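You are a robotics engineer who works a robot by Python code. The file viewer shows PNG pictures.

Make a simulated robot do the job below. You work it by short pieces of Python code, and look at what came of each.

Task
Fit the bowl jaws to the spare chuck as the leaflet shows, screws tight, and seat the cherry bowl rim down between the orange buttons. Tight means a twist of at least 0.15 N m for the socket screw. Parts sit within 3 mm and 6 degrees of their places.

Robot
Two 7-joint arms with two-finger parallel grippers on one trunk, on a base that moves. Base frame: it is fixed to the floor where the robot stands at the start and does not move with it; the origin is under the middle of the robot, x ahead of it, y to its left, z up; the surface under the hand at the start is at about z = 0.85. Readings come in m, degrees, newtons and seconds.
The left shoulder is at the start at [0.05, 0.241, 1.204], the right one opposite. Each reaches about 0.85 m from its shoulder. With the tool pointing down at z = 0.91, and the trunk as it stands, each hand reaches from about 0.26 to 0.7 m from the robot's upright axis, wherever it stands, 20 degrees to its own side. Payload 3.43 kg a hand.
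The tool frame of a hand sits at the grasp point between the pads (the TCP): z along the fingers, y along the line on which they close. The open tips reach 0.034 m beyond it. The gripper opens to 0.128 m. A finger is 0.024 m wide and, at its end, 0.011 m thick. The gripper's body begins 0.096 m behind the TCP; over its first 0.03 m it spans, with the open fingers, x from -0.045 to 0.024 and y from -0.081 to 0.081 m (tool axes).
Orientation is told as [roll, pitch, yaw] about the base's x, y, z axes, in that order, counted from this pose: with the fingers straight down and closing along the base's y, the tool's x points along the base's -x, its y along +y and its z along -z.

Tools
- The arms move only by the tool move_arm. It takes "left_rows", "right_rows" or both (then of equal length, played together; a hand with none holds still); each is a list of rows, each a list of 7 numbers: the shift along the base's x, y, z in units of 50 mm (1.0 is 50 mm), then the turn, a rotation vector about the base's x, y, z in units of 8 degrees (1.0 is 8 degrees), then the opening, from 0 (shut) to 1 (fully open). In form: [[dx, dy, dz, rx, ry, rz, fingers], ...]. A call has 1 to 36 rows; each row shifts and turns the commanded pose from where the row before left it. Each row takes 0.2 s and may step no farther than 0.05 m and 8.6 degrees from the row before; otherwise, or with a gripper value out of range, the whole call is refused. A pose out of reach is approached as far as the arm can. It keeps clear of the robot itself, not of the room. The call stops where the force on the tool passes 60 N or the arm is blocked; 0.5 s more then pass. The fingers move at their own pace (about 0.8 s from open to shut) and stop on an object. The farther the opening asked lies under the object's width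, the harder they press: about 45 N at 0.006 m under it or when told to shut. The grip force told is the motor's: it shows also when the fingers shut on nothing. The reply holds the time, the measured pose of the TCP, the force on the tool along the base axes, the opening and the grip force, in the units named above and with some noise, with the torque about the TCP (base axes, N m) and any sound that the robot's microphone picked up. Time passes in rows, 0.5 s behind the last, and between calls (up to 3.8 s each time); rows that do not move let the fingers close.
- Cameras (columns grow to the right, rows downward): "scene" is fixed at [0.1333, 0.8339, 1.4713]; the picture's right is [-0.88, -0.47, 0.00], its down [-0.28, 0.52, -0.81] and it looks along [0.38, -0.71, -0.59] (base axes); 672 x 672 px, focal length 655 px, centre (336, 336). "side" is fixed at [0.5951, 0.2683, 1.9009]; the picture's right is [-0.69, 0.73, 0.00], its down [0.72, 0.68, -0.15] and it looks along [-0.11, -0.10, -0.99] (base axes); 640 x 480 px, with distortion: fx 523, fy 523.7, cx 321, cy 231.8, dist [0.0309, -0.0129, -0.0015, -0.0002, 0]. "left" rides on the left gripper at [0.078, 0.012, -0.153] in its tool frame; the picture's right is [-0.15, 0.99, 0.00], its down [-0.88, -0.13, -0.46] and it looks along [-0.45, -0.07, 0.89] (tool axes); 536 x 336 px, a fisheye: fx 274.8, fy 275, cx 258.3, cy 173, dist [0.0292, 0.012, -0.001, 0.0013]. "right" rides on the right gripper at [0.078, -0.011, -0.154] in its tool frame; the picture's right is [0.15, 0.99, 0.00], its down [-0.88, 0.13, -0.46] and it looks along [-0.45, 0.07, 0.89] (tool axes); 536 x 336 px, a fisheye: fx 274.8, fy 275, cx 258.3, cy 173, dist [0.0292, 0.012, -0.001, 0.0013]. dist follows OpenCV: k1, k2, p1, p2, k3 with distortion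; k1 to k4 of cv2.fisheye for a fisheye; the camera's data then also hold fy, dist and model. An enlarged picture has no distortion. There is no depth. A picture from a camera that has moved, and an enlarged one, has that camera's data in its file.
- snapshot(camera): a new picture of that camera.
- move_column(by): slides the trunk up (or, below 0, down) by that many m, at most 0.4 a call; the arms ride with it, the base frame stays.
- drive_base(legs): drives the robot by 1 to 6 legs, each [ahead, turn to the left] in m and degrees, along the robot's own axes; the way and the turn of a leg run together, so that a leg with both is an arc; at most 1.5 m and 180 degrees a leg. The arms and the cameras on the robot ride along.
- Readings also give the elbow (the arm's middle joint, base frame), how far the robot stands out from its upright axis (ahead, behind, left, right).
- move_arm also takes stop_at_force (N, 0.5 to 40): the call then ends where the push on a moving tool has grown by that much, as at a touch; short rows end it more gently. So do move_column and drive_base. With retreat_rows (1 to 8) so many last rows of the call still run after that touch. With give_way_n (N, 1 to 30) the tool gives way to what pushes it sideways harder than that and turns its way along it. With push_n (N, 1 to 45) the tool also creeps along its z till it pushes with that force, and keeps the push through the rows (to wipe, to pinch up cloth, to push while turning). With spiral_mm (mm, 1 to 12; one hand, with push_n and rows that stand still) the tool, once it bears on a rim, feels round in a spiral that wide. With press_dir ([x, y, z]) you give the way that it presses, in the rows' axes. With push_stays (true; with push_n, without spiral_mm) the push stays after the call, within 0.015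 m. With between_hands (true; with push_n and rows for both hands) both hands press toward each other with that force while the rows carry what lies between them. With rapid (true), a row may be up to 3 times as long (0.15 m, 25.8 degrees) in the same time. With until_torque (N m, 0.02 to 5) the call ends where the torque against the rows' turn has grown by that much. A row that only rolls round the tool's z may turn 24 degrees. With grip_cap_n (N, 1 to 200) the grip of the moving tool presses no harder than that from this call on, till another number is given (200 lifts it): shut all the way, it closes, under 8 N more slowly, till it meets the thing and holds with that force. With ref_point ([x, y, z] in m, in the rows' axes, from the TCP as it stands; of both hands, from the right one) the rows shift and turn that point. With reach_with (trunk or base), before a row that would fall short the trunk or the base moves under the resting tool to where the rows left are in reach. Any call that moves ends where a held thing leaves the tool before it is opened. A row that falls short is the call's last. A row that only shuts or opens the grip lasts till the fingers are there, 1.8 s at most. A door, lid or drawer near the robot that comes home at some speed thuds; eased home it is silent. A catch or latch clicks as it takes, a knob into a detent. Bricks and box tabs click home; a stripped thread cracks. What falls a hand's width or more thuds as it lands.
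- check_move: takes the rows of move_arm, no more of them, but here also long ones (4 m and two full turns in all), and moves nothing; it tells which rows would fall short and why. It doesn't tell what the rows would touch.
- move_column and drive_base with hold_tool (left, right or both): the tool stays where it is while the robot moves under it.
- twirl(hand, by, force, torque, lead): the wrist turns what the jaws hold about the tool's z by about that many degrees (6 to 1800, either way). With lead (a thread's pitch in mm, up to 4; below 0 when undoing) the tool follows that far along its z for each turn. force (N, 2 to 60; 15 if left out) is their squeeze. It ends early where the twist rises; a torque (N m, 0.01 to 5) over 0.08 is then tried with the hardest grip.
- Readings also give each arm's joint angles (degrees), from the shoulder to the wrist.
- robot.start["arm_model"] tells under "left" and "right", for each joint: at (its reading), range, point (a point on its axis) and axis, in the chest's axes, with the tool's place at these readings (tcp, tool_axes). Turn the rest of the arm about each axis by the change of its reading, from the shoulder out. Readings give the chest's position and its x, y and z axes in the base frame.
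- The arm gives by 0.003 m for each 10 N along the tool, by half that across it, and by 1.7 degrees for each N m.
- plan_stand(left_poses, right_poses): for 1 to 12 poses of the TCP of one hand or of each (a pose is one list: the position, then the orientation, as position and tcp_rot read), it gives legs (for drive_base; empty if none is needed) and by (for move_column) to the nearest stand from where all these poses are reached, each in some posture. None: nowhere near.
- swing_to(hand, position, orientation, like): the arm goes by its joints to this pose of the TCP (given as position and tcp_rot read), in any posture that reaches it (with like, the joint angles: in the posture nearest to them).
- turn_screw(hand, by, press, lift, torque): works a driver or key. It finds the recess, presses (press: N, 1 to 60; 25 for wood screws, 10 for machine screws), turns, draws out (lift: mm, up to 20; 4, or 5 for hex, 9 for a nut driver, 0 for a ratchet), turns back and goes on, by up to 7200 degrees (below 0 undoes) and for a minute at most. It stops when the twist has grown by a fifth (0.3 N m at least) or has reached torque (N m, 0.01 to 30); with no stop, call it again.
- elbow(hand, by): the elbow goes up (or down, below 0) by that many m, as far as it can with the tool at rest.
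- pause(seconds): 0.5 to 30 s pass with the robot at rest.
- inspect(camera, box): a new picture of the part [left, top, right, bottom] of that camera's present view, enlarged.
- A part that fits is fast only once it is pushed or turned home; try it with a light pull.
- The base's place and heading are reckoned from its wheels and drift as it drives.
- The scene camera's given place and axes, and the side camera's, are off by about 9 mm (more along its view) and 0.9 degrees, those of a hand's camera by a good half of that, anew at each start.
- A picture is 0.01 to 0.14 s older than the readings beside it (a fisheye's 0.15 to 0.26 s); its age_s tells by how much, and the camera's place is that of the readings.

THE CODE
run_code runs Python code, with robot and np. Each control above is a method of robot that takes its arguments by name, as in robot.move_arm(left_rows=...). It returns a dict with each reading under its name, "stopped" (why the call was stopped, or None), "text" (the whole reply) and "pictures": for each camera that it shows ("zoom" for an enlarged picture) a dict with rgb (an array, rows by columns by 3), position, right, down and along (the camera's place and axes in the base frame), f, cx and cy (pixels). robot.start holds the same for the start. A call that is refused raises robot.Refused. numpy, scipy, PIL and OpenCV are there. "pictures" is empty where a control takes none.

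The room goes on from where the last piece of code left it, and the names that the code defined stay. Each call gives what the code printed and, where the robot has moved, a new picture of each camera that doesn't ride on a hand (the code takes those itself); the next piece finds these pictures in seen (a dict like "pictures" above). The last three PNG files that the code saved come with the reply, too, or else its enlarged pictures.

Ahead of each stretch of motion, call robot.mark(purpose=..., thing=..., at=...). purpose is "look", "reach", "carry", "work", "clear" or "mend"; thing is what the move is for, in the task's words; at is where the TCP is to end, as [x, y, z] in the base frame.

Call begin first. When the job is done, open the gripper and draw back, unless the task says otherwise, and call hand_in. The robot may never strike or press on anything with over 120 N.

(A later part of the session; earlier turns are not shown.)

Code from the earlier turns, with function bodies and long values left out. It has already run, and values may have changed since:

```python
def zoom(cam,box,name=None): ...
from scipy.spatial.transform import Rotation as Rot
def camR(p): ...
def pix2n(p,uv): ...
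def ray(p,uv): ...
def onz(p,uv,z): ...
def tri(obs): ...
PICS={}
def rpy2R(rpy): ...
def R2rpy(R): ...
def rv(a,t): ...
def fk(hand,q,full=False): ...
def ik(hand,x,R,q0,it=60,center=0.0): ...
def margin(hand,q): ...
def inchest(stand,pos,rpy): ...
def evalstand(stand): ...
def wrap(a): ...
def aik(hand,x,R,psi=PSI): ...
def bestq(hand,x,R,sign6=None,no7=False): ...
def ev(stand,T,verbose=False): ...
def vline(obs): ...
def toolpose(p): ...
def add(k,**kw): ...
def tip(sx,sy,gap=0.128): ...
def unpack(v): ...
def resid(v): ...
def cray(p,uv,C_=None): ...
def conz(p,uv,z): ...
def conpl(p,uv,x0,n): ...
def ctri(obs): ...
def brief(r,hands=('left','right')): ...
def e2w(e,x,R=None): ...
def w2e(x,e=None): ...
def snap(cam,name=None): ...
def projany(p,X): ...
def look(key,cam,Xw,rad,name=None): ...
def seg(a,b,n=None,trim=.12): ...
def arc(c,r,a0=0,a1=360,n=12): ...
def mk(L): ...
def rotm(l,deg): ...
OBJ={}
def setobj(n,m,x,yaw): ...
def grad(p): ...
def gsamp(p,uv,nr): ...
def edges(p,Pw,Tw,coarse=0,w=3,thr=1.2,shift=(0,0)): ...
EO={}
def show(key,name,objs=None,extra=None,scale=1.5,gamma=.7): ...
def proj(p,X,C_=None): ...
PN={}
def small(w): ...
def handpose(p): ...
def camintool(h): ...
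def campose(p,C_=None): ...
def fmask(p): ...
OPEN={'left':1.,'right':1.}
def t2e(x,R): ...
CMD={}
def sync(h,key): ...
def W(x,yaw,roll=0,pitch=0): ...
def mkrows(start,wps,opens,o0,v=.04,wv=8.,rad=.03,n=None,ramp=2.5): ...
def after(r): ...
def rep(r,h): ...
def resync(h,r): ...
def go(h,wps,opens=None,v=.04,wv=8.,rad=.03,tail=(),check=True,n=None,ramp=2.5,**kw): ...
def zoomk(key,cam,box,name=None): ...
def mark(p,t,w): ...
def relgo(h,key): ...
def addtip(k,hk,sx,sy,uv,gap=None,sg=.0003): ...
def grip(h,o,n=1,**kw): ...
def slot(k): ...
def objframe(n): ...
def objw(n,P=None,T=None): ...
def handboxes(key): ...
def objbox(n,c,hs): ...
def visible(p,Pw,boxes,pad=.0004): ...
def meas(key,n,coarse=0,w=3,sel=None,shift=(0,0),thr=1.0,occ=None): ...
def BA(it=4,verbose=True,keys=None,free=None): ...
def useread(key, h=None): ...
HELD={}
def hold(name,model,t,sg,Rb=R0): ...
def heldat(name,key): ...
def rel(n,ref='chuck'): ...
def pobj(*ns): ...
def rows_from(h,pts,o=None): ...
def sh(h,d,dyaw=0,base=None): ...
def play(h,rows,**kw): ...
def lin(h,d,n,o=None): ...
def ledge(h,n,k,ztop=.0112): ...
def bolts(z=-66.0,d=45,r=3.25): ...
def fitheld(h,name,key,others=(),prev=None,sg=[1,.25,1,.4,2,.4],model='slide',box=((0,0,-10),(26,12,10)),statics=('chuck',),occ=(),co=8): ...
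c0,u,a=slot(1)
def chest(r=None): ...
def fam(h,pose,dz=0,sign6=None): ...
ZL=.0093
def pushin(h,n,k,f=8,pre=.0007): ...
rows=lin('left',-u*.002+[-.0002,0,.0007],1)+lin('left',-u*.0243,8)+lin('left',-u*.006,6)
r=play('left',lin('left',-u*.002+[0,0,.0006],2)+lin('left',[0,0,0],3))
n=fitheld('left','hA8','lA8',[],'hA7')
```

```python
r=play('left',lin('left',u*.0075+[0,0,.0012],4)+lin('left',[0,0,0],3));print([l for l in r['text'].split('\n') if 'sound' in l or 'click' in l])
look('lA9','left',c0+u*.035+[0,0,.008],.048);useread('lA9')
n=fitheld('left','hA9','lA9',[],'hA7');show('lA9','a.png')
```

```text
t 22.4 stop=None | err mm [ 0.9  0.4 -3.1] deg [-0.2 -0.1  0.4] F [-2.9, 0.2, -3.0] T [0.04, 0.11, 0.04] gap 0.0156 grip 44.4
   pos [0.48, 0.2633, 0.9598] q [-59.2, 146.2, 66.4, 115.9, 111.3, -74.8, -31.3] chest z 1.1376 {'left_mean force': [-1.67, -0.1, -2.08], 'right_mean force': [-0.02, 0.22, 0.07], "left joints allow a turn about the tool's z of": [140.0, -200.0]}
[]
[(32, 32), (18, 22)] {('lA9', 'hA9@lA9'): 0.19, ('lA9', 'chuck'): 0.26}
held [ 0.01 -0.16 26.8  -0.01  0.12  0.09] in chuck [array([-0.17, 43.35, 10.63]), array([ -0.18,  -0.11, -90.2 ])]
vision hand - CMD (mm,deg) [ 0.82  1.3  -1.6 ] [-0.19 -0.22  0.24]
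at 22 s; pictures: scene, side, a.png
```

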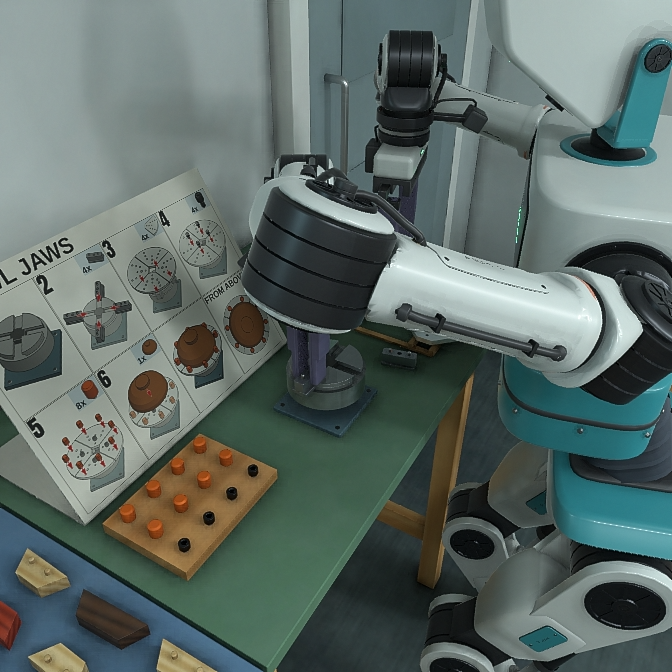

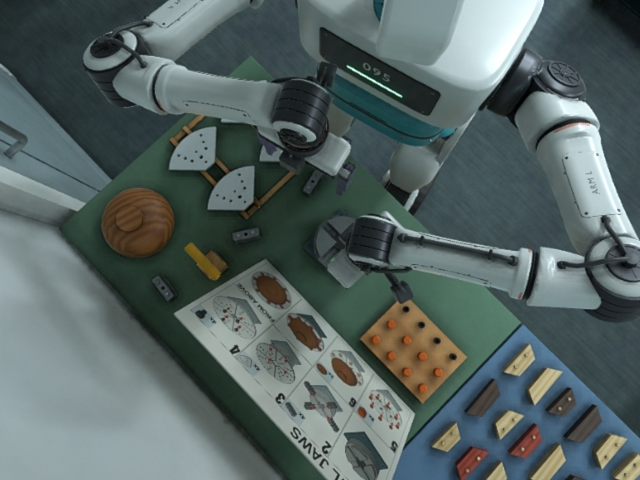

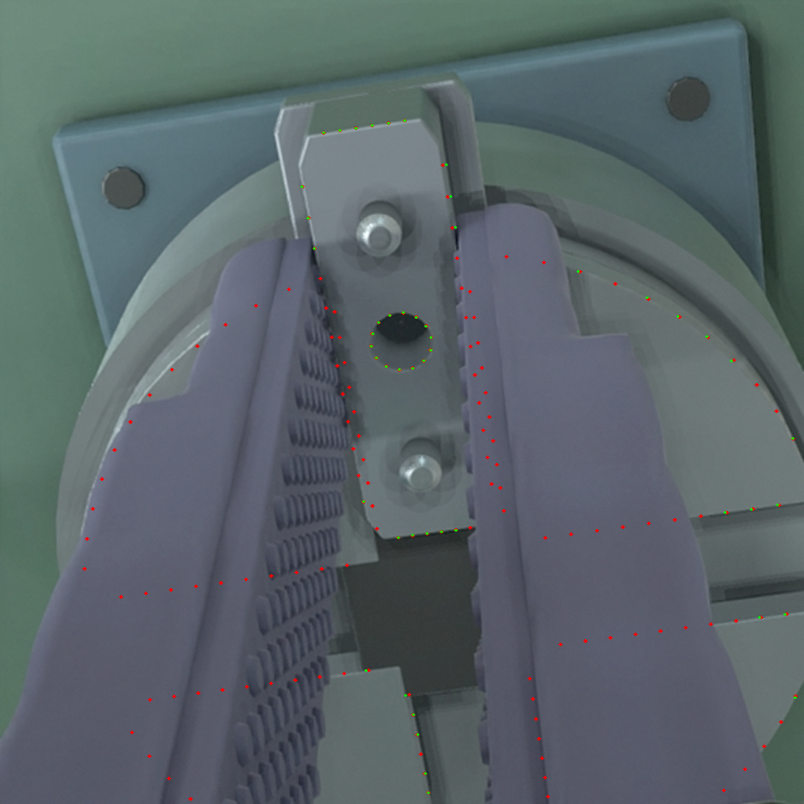

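```python
mark('work','jaw slide',sh('left',-u*.005))
r=play('left',lin('left',-u*.0048+[-.0004,0,-.0008],3)+lin('left',[0,0,0],1))
mark('clear','jaw slide',sh('left',[0,.02,.07]))
r=grip('left',.25)
def jl(h,q0,q1,n=11):
    c,Rc=chest()
    for t in np.linspace(0,1,n):
        q=np.array(q0)*(1-t)+np.array(q1)*t;x,R,P,A=fk(h,q,True);print(round(t,1),(c+Rc@x).round(3),R2rpy(Rc@R).round(),'elbow',(c+Rc@P[3]).round(2))
park=W([0.40,0.47,1.11],-2)
Q,m=fam('left',park);print(np.c_[Q,m][m>5].round())
```

```text
t 23.3 stop=None | err mm [ 1.   1.4 -1.3] deg [0.  0.1 0.4] F [-0.8, 3.7, -0.8] T [0.14, 0.02, 0.06] gap 0.0156 grip 45.0
   pos [0.4795, 0.2595, 0.9608] q [-60.0, 146.7, 67.5, 116.0, 110.6, -75.6, -30.1] chest z 1.1371 {"left joints allow a turn about the tool's z of": [140.0, -200.0]}
t 23.9 stop=None | err mm [ 1.3 -1.1 -1.4] deg [ 0.1  0.2 -0.1] F [0.2, 0.2, -0.2] T [-0.04, 0.01, 0.02] gap 0.0315 grip 0.1
   pos [0.4798, 0.257, 0.9607] q [-60.0, 147.1, 67.6, 115.8, 110.7, -75.5, -30.3] chest z 1.1371 {'left_mean force': [-0.34, 1.97, 0.23], 'right_mean force': [-0.44, -0.41, -0.14], "left joints allow a turn about the tool's z of": [140.0, -200.0]}
[[ 150.   68. -120.  111.  119. -107.   27.    8.]
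 [ 158.   65. -130.  111.  121. -104.   24.   11.]
 [ 164.   62. -139.  111.  123. -100.   22.    6.]
 [ -30.  112.   60.  111.  119. -107.   27.    8.]
 [ -22.  115.   50.  111.  121. -104.   24.   11.]
 [ -16.  118.   41.  111.  123. -100.   22.   15.]
 [ -11.  121.   34.  111.  126.  -97.   20.   18.]
 [  -7.  124.   27.  111.  128.  -93.   17.   22.]
 [  -4.  128.   22.  111.  131.  -90.   15.   19.]
 [  -2.  132.   18.  111.  134.  -87.   12.   15.]
 [  -0.  136.   13.  111.  137.  -84.    9.   11.]
 [   1.  140.   10.  111.  140.  -81.    6.    7.]]
at 24 s; pictures: scene, side
```

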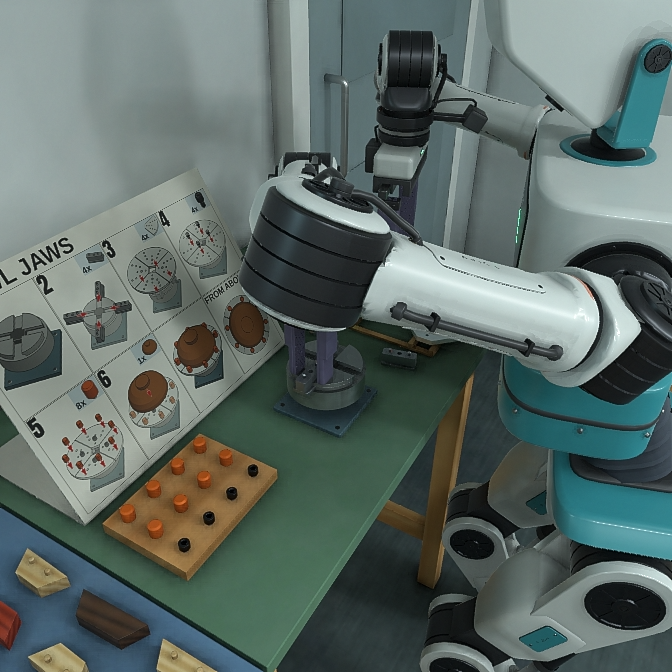

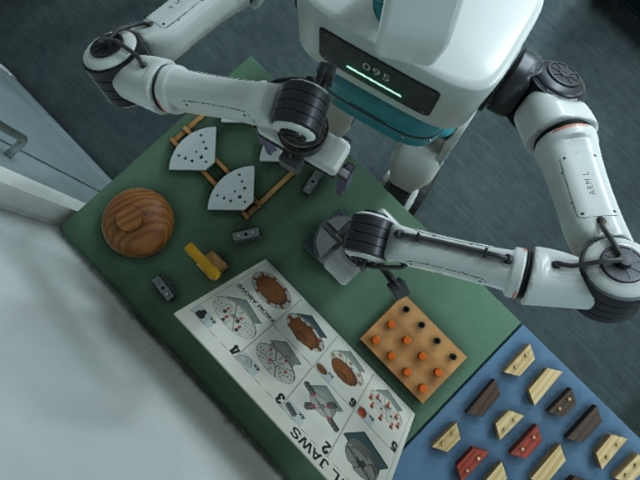

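```python
park=W([0.39,0.46,1.12],-30)
mark('clear','jaw slide',park)
r=go('left',[sh('left',[0,.001,.05]),park],[.25,.25],tail=[.25,.25])
look('r2_ch','right',c0,.075);look('c2_ch','scene',c0+u*.015,.075);look('s2_ch','side',c0,.075);useread('r2_ch')
look('r2_B','right',OBJ['slB'][1][:3],.04);look('r2_C','right',OBJ['slC'][1][:3],.04)
look('l2_ch','left',c0,.07);useread('l2_ch');look('l2_blk','left',[.525,.45,.88],.09)
setobj('in1','slide',c0+u*.04+[0,0,.0093],a)
SB=[objbox('in1',(0,0,-10),(26,8,10))]
for it in range(2):
    co=8 if it==0 else 0
    print([meas(k,'chuck',co,occ=SB) for k in('r2_ch','c2_ch','s2_ch','l2_ch')],[meas(k,'in1',co) for k in('r2_ch','c2_ch','s2_ch','l2_ch')],meas('r2_B','slB',co*2),meas('r2_C','slC',co*2))
    BA(4,it==1)
print(rel('in1'));pobj('chuck','slB','slC','slD');relgo('right','r2_ch');relgo('left','l2_ch')
show('c2_ch','a.png');show('r2_ch','b.png')
```

```text
t 26.6 stop=None | err mm [ 1.  -0.3 -0.6] deg [0.1 0.  0.2] F [0.6, 0.2, 0.0] T [-0.01, -0.03, 0.02] gap 0.0315 grip 0.0
   pos [0.3899, 0.463, 1.1194] q [-29.2, 112.7, 61.5, 111.7, 120.9, -108.4, 0.9] chest z 1.1368 {'left_mean force': [0.24, 0.55, 0.4], 'right_mean force': [0.32, -0.37, 0.31], "left joints allow a turn about the tool's z of": [170.0, -200.0]}
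[(76, 76, array([ 0., -1.])), (96, 116, array([0., 0.])), (109, 118, array([0., 0.])), (26, 26, array([ 0., -1.]))] [0, (28, 50, array([0., 1.])), (50, 50, array([-1.,  0.])), 0] (50, 50, array([0.5, 2. ])) (50, 50, array([ 2., -1.]))
[(77, 77, array([0., 0.])), (96, 116, array([0., 0.])), (109, 118, array([0., 0.])), (26, 26, array([0., 0.]))] [0, (28, 50, array([0., 0.])), (50, 50, array([0., 0.])), 0] (50, 50, array([0., 0.])) (50, 50, array([0., 0.]))
scene [-1.95 -3.04 -5.03] [ 0.432  0.025 -0.587] sd [1.41 0.69 1.02]
side [-2.27 -0.11 -4.51] [-0.252  0.223 -0.309] sd [1.4  1.36 1.  ]
left [ 2.93  4.88 -4.26] [-0.378  0.154  0.493] sd [0.31 0.35 0.37]
right [-5.37  2.93  5.34] [-0.211 -0.203 -0.071] sd [0.45 0.45 0.5 ]
EP {0: array([0., 0., 0.]), 1: array([ 0.05, -3.24, -0.21])} SC {'chuck': 0.0017, 'slide': 0.0002, 'plate': 0.0013, 'screw': 0.0, 'bolts': 0.0}
bad {}
(array([ 0.181 , 39.6541,  8.6824]), array([ 0.    ,  0.    , 90.1158]))
chuck [479.01 217.31 923.31] [ 0.    0.   -2.04]
slB [423.99  85.2  867.98] [ 0.    0.   11.48]
slC [594.3   62.88 868.  ] [  0.     0.   -33.71]
slD [782.38  20.4  868.  ] [ 0.   0.  82.8]
vision hand - CMD (mm,deg) [ 1.43  0.03 -0.31] [-0.03  0.03  0.02]
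vision hand - CMD (mm,deg) [ 0.66  0.96 -0.61] [0.13 0.01 0.2 ]
at 27 s; pictures: scene, side, a.png, b.png
```

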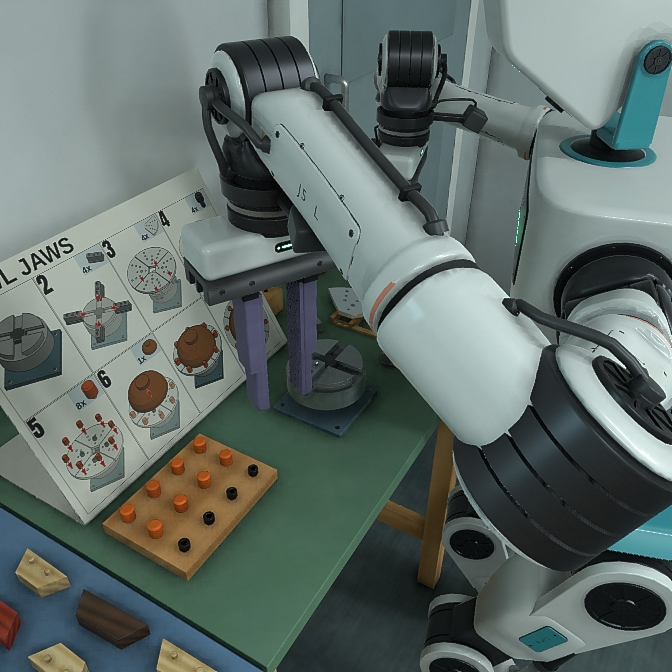

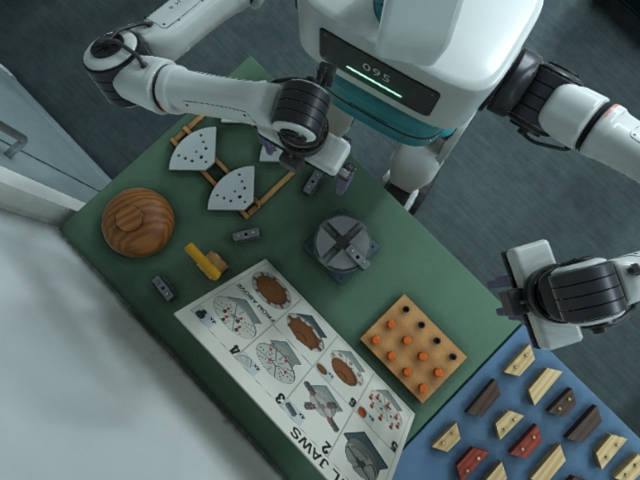

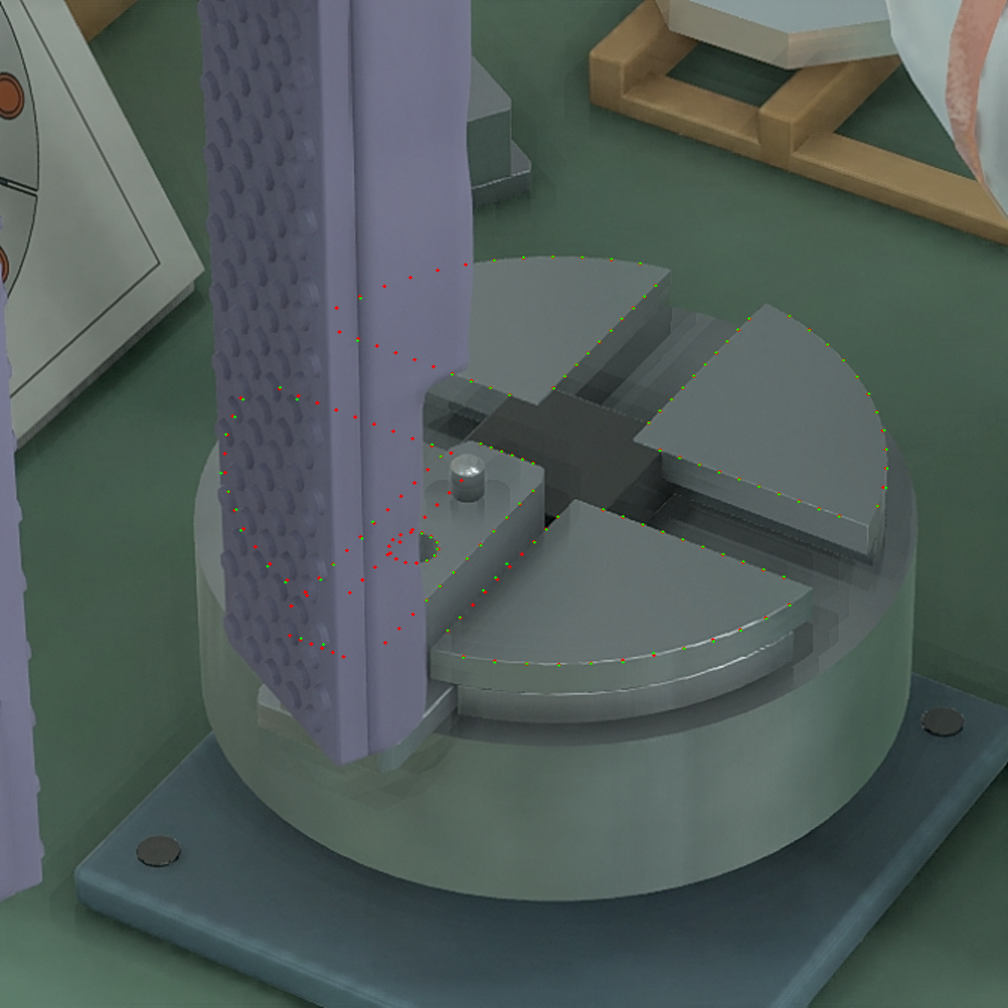

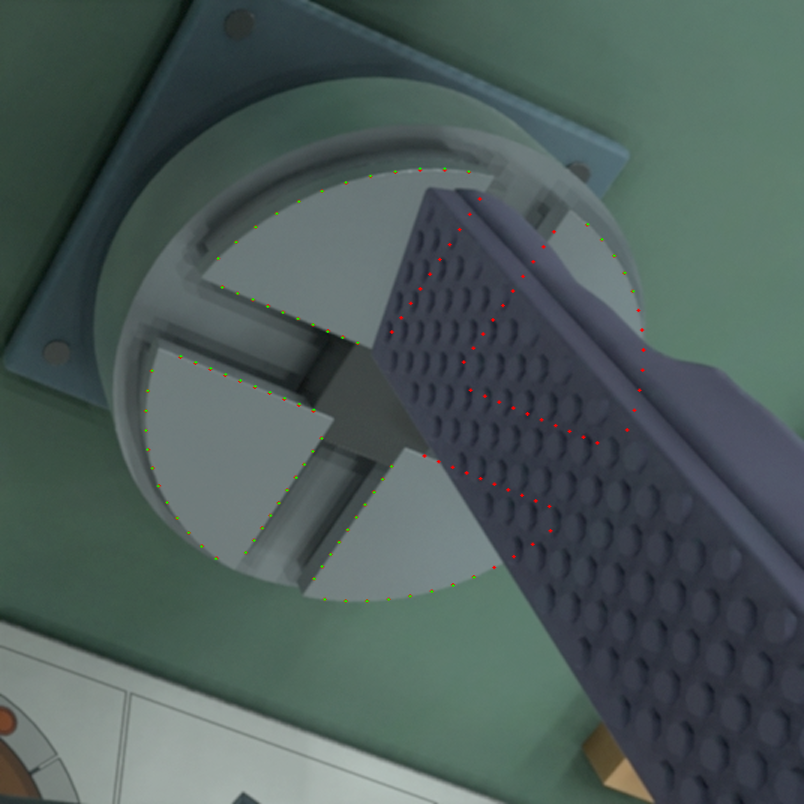

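```python
for kk in [kk for kk in EO if kk[0]=='c2_ch']:
    meas(*kk,occ=handboxes('l2_ch')+(SB if kk[1]=='chuck' else []))
def chain(h,poses,start=None):
    rows=[];a=(CMD[h] if start is None else start).copy()
    for b in poses:
        m=max(1,int(np.ceil(np.abs(b[3:]-a[3:]).max()/100)));p0=a.copy()
        for i in range(1,m+1):
            c=p0+(b-p0)*i/m
            rot=Rot.from_matrix(rpy2R(c[3:6])@rpy2R(a[3:6]).T).as_rotvec(degrees=True)
            rows.append([float(x) for x in np.r_[(c[:3]-a[:3])/.05,rot/8,OPEN[h]]]);a=c
    print(len(rows),robot.check_move(**{h+'_rows':rows})['text'])
def gpose(n,dz=0,dyaw=0):
    a=OBJ[n][1];return W(np.r_[a[:2],a[2]+.027+dz],np.degrees(a[3])+dyaw)
def spose(k,r,dz,yaw):
    c0,u,a=slot(k);return W(c0+u*r+[0,0,.0093+.027+dz],a+round((yaw-a)/180)*180)
P=[gpose('slB',.04),gpose('slB'),gpose('slB',.07),spose(2,.085,.005,0),spose(2,.036,0,0),spose(2,.036,.03,0),
gpose('slC',.07),gpose('slC'),gpose('slC',.07),spose(0,.085,.005,0),spose(0,.036,0,0),spose(0,.036,.04,0),W([.62,-.06,1.04],-60),W([.76,-.05,1.0],-97),gpose('slD',.03,-180),gpose('slD',0,-180),gpose('slD',.03,-180),W([.74,-.06,1.0],-97),W([.55,0.0,1.0],-92),spose(3,.085,.005,-90),spose(3,.036,0,-90)]
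chain('right',P)
for p_ in P:
    Q,m=fam('right',p_);i=m.argmax() if len(m) else None;print(p_.round(3),None if i is None else (Q[i].round(),m[i].round()))
```

```text
21 every row is in reach
[ 0.424  0.088  0.935  0.     0.    11.688] (array([ 141.,    6., -126.,  125.,  -51.,   46.,  -93.]), np.float64(19.0))
[ 0.424  0.088  0.895  0.     0.    11.688] (array([ 134.,    4., -128.,  126.,  -61.,   43.,  -85.]), np.float64(18.0))
[ 0.424  0.088  0.965  0.     0.    11.688] (array([ 146.,    8., -125.,  124.,  -44.,   49.,  -98.]), np.float64(20.0))
[ 0.394  0.223  0.965  0.     0.    -1.832] (array([105.,  -5., -90., 100., -76.,  87., -60.]), np.float64(18.0))
[ 0.443  0.222  0.96   0.     0.    -1.832] (array([101.,  -2., -89.,  95., -79.,  90., -68.]), np.float64(21.0))
[ 0.443  0.222  0.99   0.     0.    -1.832] (array([108.,  -2., -90.,  94., -72.,  88., -70.]), np.float64(21.0))
[  0.595   0.067   0.965   0.      0.    -33.503] (array([ 116.,   26., -111.,   99.,  -68.,   78.,  -67.]), np.float64(36.0))
[  0.595   0.067   0.895   0.      0.    -33.503] (array([ 104.,   27., -108.,  100.,  -80.,   76.,  -63.]), np.float64(39.0))
[  0.595   0.067   0.965   0.      0.    -33.503] (array([ 116.,   26., -111.,   99.,  -68.,   78.,  -67.]), np.float64(36.0))
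[ 0.564  0.218  0.965  0.     0.    -1.832] (array([101.,   1., -92.,  76., -79.,  91., -90.]), np.float64(24.0))
[ 0.515  0.219  0.96   0.     0.    -1.832] (array([101.,   1., -91.,  85., -79.,  90., -81.]), np.float64(24.0))
[ 0.515  0.219  1.     0.     0.    -1.832] (array([108.,   0., -93.,  83., -72.,  90., -83.]), np.float64(23.0))
[  0.621  -0.056   1.04    0.      0.    -59.791] (array([ 129.,   44., -116.,  101.,  -63.,   88.,  -56.]), np.float64(27.0))
[  0.761  -0.046   1.      0.      0.    -96.791] (array([ 115.,   28., -119.,   62.,  -63.,   86.,  -42.]), np.float64(28.0))
[  0.783   0.025   0.925   0.      0.    -96.99 ] (array([ 101.,   16., -111.,   47.,  -70.,   84.,  -41.]), np.float64(31.0))
[  0.783   0.025   0.895   0.      0.    -96.99 ] (array([  98.,   16., -112.,   47.,  -71.,   81.,  -41.]), np.float64(34.0))
[  0.783   0.025   0.925   0.      0.    -96.99 ] (array([ 101.,   16., -111.,   47.,  -70.,   84.,  -41.]), np.float64(31.0))
[  0.741  -0.056   1.      0.      0.    -96.791] (array([ 115.,   33., -115.,   70.,  -67.,   87.,  -37.]), np.float64(28.0))
[  0.551   0.003   1.      0.      0.    -91.791] (array([ 125.,   38., -112.,  114.,  -65.,   80.,   -7.]), np.float64(30.0))
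[  0.476   0.136   0.965   0.      0.    -91.832] (array([ 116.,   13., -104.,  109.,  -68.,   76.,   15.]), np.float64(35.0))
[  0.478   0.185   0.96    0.      0.    -91.832] (array([107.,   6., -96.,  99., -74.,  83.,  16.]), np.float64(29.0))
at 27 s; pictures: scene, side
```

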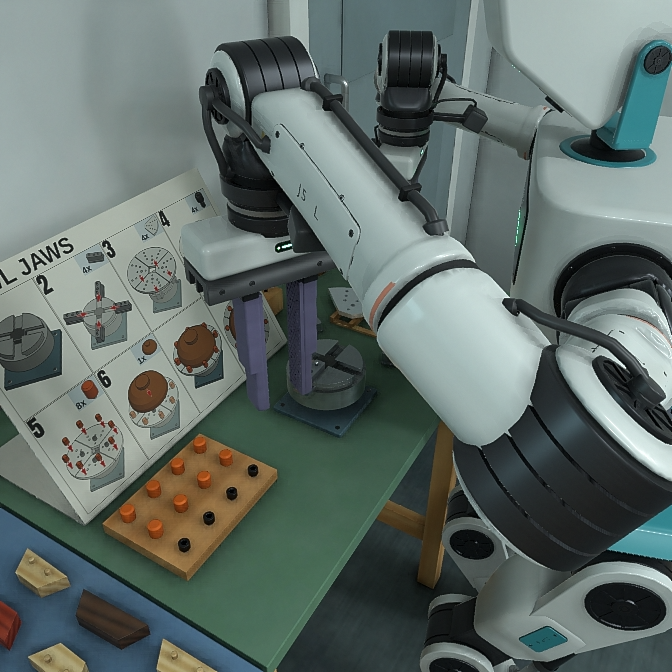

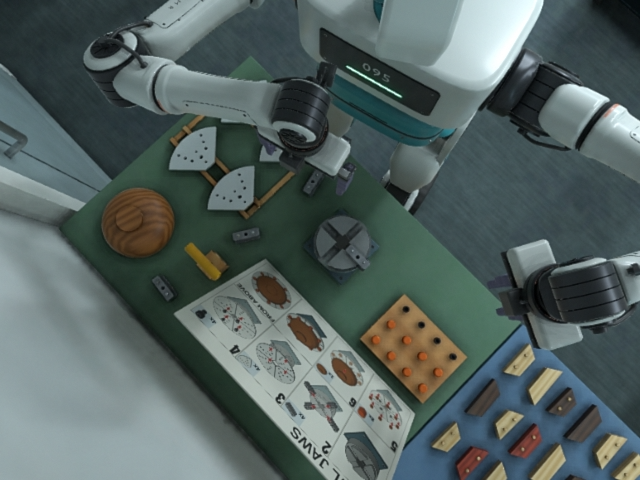

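```python
def vsync(h,key):
    x,e=relgo(h,key);CMD[h][:3]=x;CMD[h][5]+=wrap(e[2]-CMD[h][5])
def shotfit(h,key,objs,co=12,occ=(),sel=None):
    useread(key)
    for it in range(3):
        o=[meas(key,n,co if it==0 else 0,3 if it<2 else 2.5,occ=list(occ)) for n in objs];st=BA(3,False,keys=[key],free=[PN[PICS[key]['shot']]])
    x,R=handpose(PICS[key])
    print([a if a==0 else a[:2] for a in o],{k[1]:float(round(v,2)) for k,v in st.items()})
    for n in objs:
        xo,Ro=objframe(n);print(n,'in tool',(R.T@(xo-x)*1e3).round(2),'yaw',round(float(wrap(np.degrees(np.arctan2(Ro[1,0],Ro[0,0]))-R2rpy(R)[2])),2))
vsync('right','r2_ch')
g=gpose('slB');mark('reach','jaw slide',g)
r=go('right',[gpose('slB',.05),g],[.28,.28],v=.035,tail=[.28])
look('rB3','right',OBJ['slB'][1][:3],.04);shotfit('right','rB3',['slB']);relgo('right','rB3');show('rB3','a.png')
```

```text
vision hand - CMD (mm,deg) [ 1.43  0.03 -0.31] [-0.03  0.03  0.02]
t 28.6 stop=None | err mm [-0.6  1.3  0.5] deg [0.1 0.1 0.4] F [-0.3, -1.3, 0.9] T [0.01, -0.03, 0.01] gap 0.0361 grip 0.1
   pos [0.4238, 0.0895, 0.8955] q [89.3, 20.1, -90.6, 125.4, -91.0, 89.6, -73.5] chest z 1.1368 {"right joints allow a turn about the tool's z of": [240.0, -90.0]}
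[(50, 50)] {'slB': 0.24}
slB in tool [ 0.43 -0.54 27.32] yaw -0.36
vision hand - CMD (mm,deg) [0.34 0.59 0.32] [0.08 0.05 0.36]
at 29 s; pictures: scene, side, a.png
```

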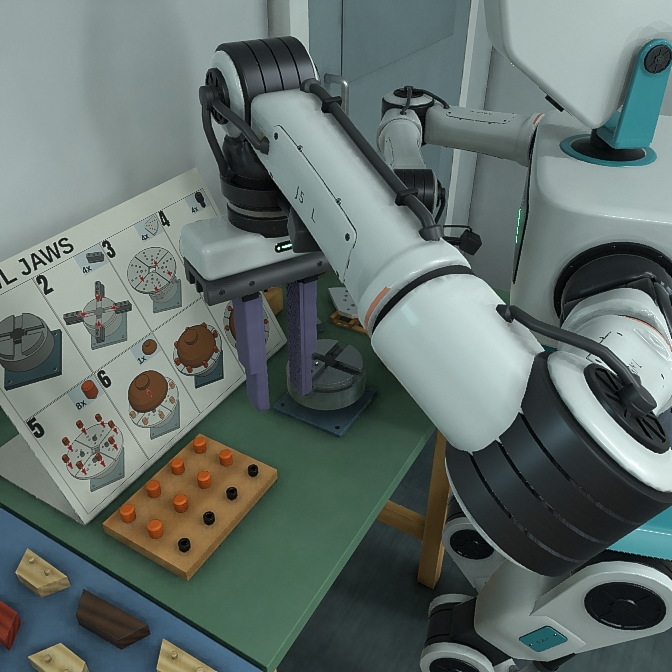

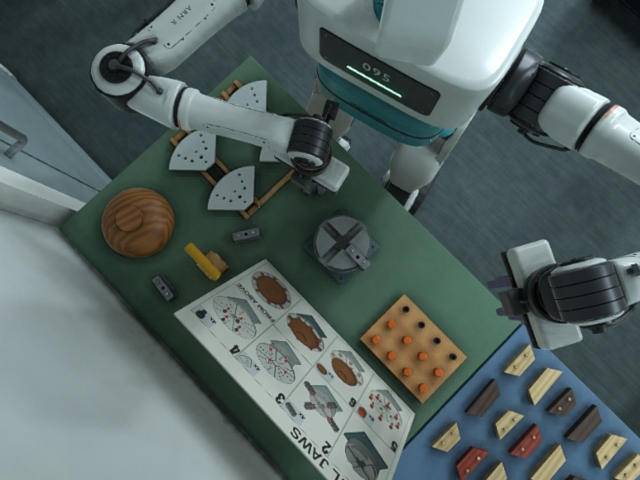

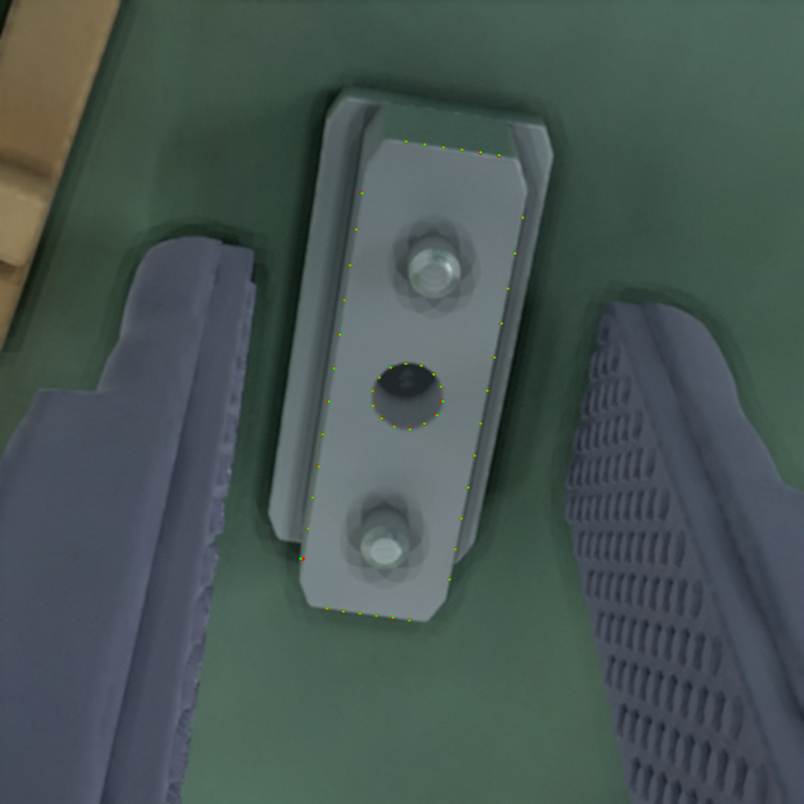

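```python
addtip('rB3','rB3',1,-1,(252/1.5,248/1.5));addtip('rB3','rB3',1,1,(611/1.5,302/1.5));addtip('rB3','rB3',-1,1,(565/1.5,518/1.5))
r=grip('right',0.);assert 0.011<r['right_finger_gap']<0.02
vsync('right','rB3')
mark('carry','jaw slide',spose(2,.04,0,0))
tgt=spose(2,.082,.0045,0);mid=tgt.copy();mid[:3]+=[-.01,-.06,.004]
r=go('right',[sh('right',[0,0,.05]),mid,tgt],0.,v=.03,tail=[0,0])
c0,u,a=slot(2)
look('rB4','right',c0+u*.055+[0,0,.012],.052);look('cB4','scene',c0+u*.06,.055);look('sB4','side',c0+u*.05,.06);useread('rB4')
n=fitheld('right','hB4','rB4',[],np.array([.0004,0,.0273]))
show('rB4','a.png');show('cB4','b.png',[n,'chuck']);show('sB4','c.png',[n,'chuck'])
```

```text
t 29.6 stop=None | err mm [-0.5  1.5  0.5] deg [0.1 0.1 0.4] F [-0.5, 0.2, -0.4] T [0.03, -0.01, 0.01] gap 0.0153 grip 44.8
   pos [0.4239, 0.0897, 0.8955] q [89.2, 20.1, -90.6, 125.4, -91.1, 89.6, -73.5] chest z 1.1368 {'left_mean force': [0.1, -0.01, -0.02], 'right_mean force': [0.2, 0.02, 0.1], "right joints allow a turn about the tool's z of": [240.0, -90.0]}
vision hand - CMD (mm,deg) [0.34 0.59 0.32] [0.08 0.05 0.36]
t 32.0 stop=None | err mm [-0.5 -0.3  0.5] deg [ 0.   0.1 -0.4] F [-0.3, -0.1, -1.2] T [0.02, 0.01, -0.01] gap 0.0153 grip 45.2
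   pos [0.3965, 0.2229, 0.9646] q [98.1, -5.7, -84.9, 99.5, -81.3, 92.9, -58.9] chest z 1.1372 {'left_mean force': [0.0, 0.25, -0.06], 'right_mean force': [0.04, 0.05, -1.01], "right joints allow a turn about the tool's z of": [250.0, -110.0]}
[(26, 28), (21, 21)] {('rB4', 'hB4@rB4'): 0.28, ('rB4', 'chuck'): 0.44}
held [ 0.69  0.36 26.36 -0.01  0.69 -0.16] in chuck [array([-84.38,   0.41,  15.3 ]), array([-0.04,  0.77, -0.27])]
vision hand - CMD (mm,deg) [-1.66  0.12  0.86] [-0.05  0.08 -0.43]
at 32 s; pictures: scene, side, a.png, b.png, c.png
```

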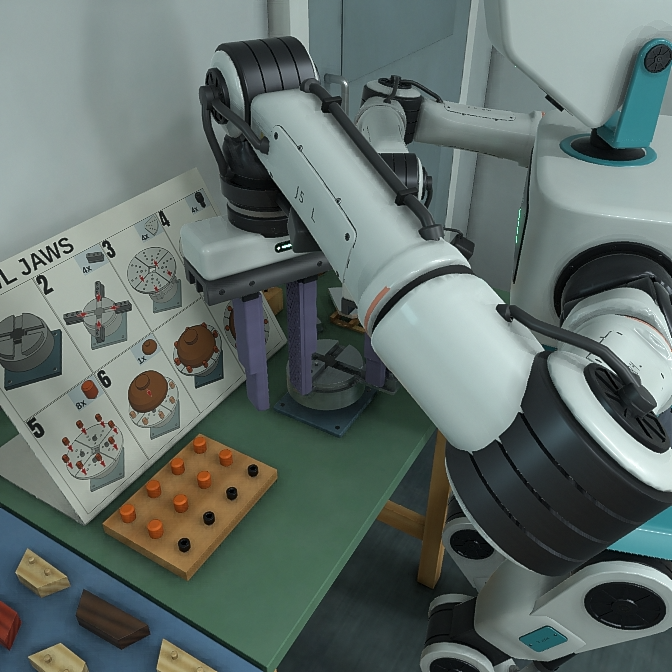

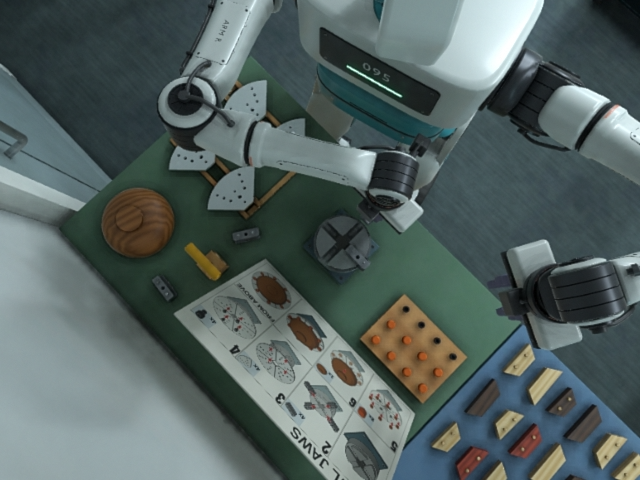

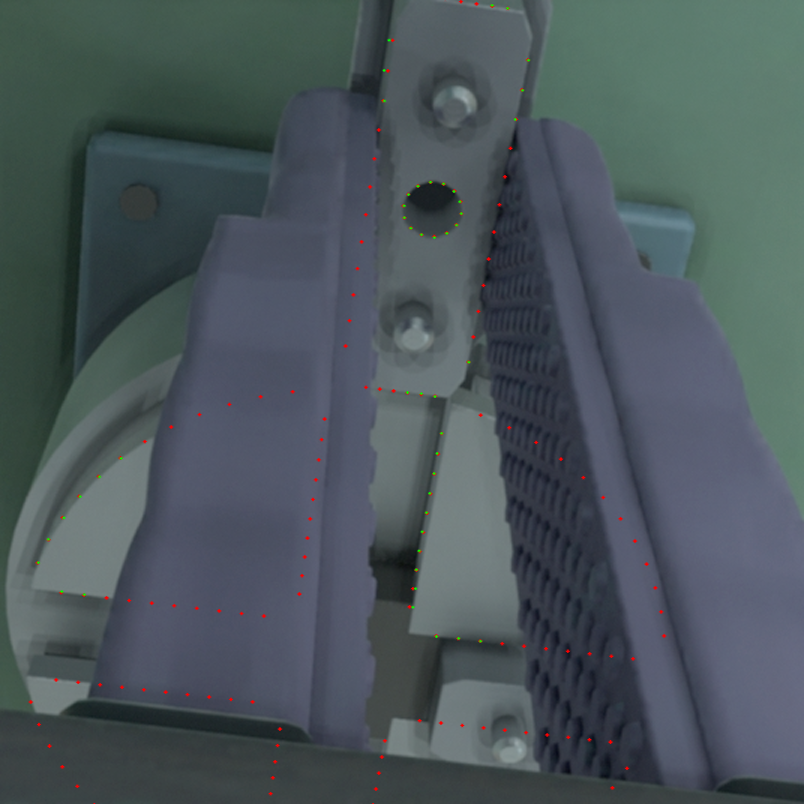

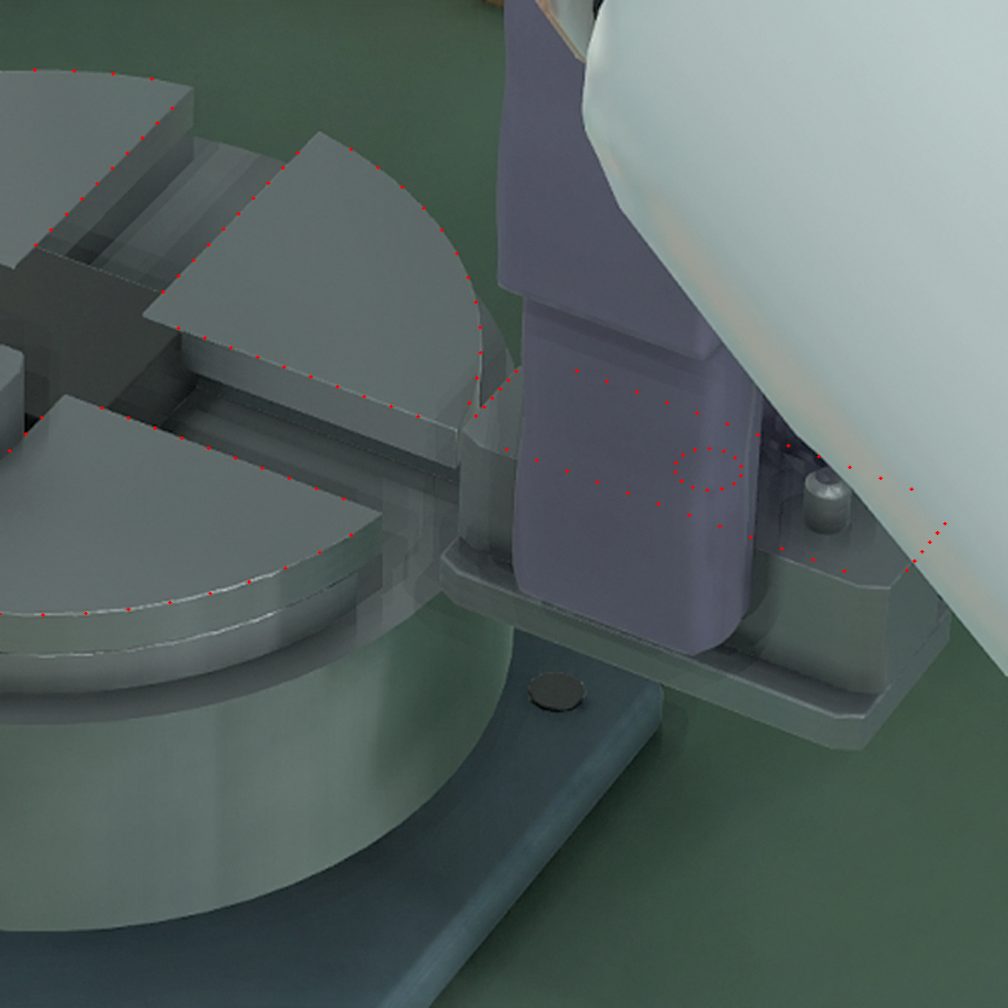

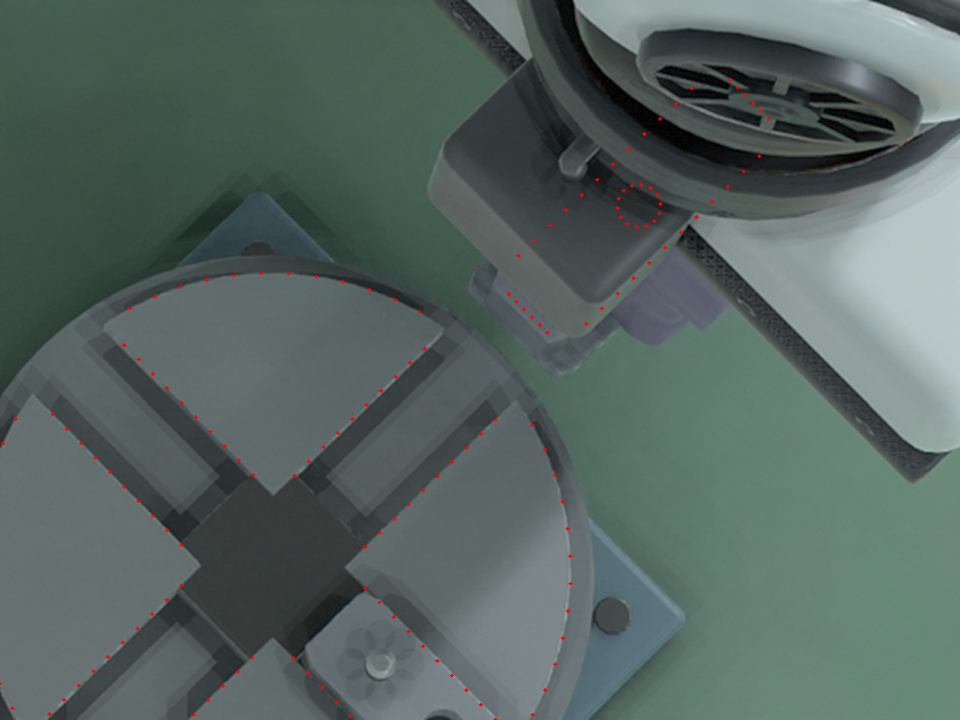

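```python
HB=handboxes('rB4')
print(meas('cB4',n,6,occ=HB,sel=lambda P:(P[:,1]>7)|(P[:,0]>25)))
BA(4);print(meas('cB4',n,0),meas('rB4',n,0),meas('rB4','chuck',0));BA(3,False)
print(HELD['hB4'][1]*[1e3,1e3,1e3,57.3,57.3,57.3],rel(n));vsync('right','rB4');show('cB4','a.png')
```

```text
(8, 8, array([-5.,  3.]))
scene [-1.99 -3.29 -5.2 ] [ 0.41   0.025 -0.573] sd [1.39 0.68 0.99]
side [-2.1  -0.49 -4.51] [-0.276  0.202 -0.29 ] sd [1.39 1.37 0.96]
left [ 2.96  4.9  -4.09] [-0.377  0.142  0.52 ] sd [0.31 0.35 0.35]
right [-5.66  2.79  5.17] [-0.179 -0.212 -0.02 ] sd [0.33 0.34 0.42]
EP {0: array([0., 0., 0.]), 1: array([ 0.27, -3.17, -0.18])} SC {'chuck': 0.0017, 'slide': 0.0008, 'plate': 0.0019, 'screw': 0.0, 'bolts': 0.0}
bad {}
(9, 9, array([0., 0.])) (27, 28, array([0., 0.])) (21, 21, array([0., 0.]))
[ 0.6135  0.0994 27.1056  0.0745  0.3433 -0.2527] (array([-83.7796,   0.5206,  14.4341]), array([-0.1264,  0.4854, -0.1453]))
vision hand - CMD (mm,deg) [-1.18  0.33  0.49] [-0.05  0.14 -0.43]
at 32 s; pictures: a.png
```

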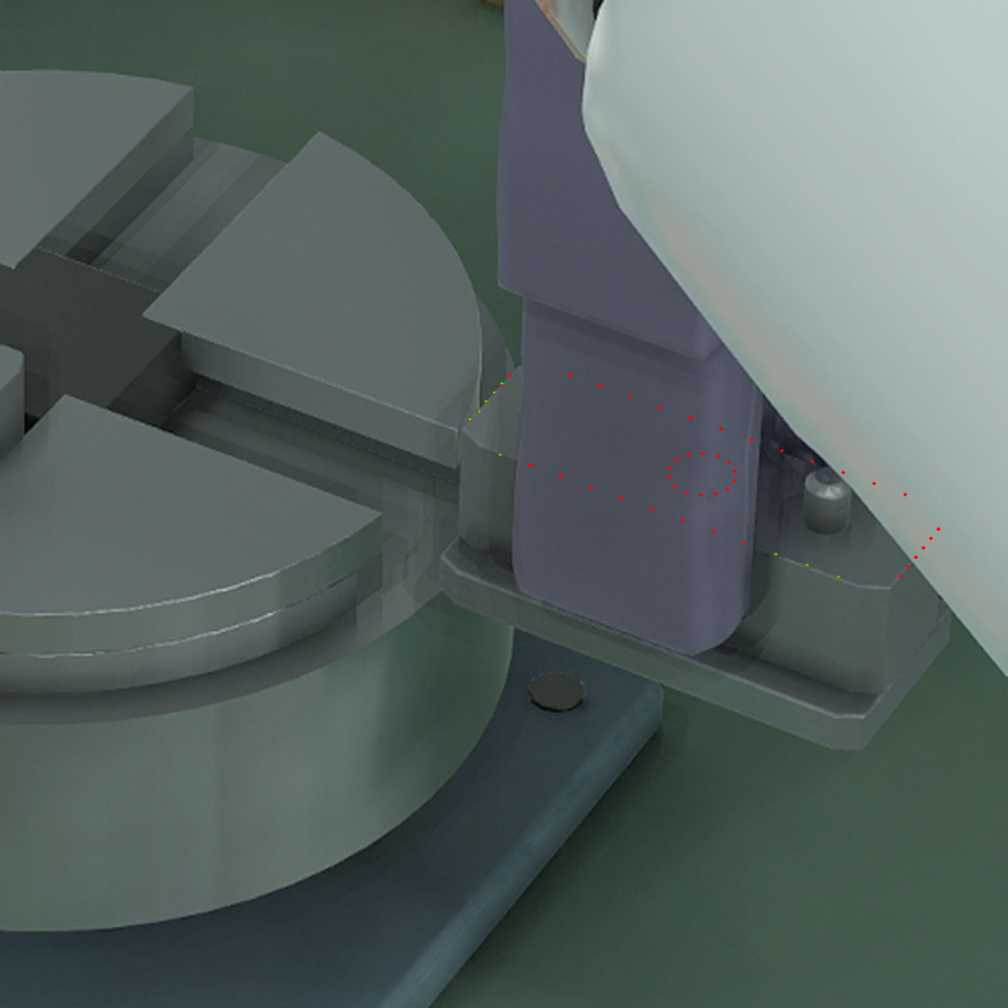

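```python
ZL=.0091
def pushin(h,n,k,f=10,pre=.0003):
    c0,u,a=slot(k);x,R=objframe(n);d=x-c0;v=np.cross([0,0,1],u);lat=d@v;r0=d@u;dz=ZL-pre-d[2]
    dy=(a-np.degrees(np.arctan2(R[1,0],R[0,0]))+90)%180-90
    print('lat',lat*1e3,'r0',r0*1e3,'dz',dz*1e3,'dyaw',dy)
    m=max(2,int(np.ceil(np.hypot(r0-.0775,dz+.0015)/.004)))
    rows=lin(h,-v*lat-u*(r0-.0775)+[0,0,dz+.0015],m);rows=[w[:5]+[float(dy/8/m)]+w[6:] for w in rows]
    rows+=lin(h,[0,0,-.0015],2)+lin(h,-u*.0065,3)+lin(h,-u*.0285,7)+lin(h,-u*.0048,4)+lin(h,[0,0,0],1)
    return play(h,rows,stop_at_force=f)
mark('work','jaw slide',spose(2,.04,0,0))
r=pushin('right',n,2)
look('rB5','right',c0+u*.035+[0,0,.008],.052);look('cB5','scene',c0+u*.04,.055);useread('rB5')
n=fitheld('right','hB5','rB5',['cB5'],'hB4',occ=SB)
show('rB5','a.png');show('cB5','b.png')
```

```text
lat -0.5205526206140192 r0 83.7795919488482 dz -5.634145492158489 dyaw 0.14530737077654976
t 36.0 stop=None | err mm [-2.5  0.7  0.9] deg [0.1 0.4 0.1] F [-4.6, 1.9, 0.1] T [0.04, 0.15, 0.06] gap 0.0153 grip 44.6
   pos [0.4393, 0.2222, 0.9599] q [96.9, -2.3, -85.9, 95.1, -82.4, 92.9, -67.0] chest z 1.1372 {"right joints allow a turn about the tool's z of": [260.0, -100.0]}
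[(29, 30), (18, 18), (32, 32)] {('rB5', 'hB5@rB5'): 0.25, ('cB5', 'hB5@rB5'): 0.18, ('rB5', 'chuck'): 0.2}
held [ 0.63  0.13 27.32  0.16  0.02  0.01] in chuck [array([-39.74,   0.32,   8.86]), array([-0.16,  0.36, -0.11])]
vision hand - CMD (mm,deg) [-1.92  0.33  0.27] [0.   0.34 0.16]
at 36 s; pictures: scene, side, a.png, b.png
```

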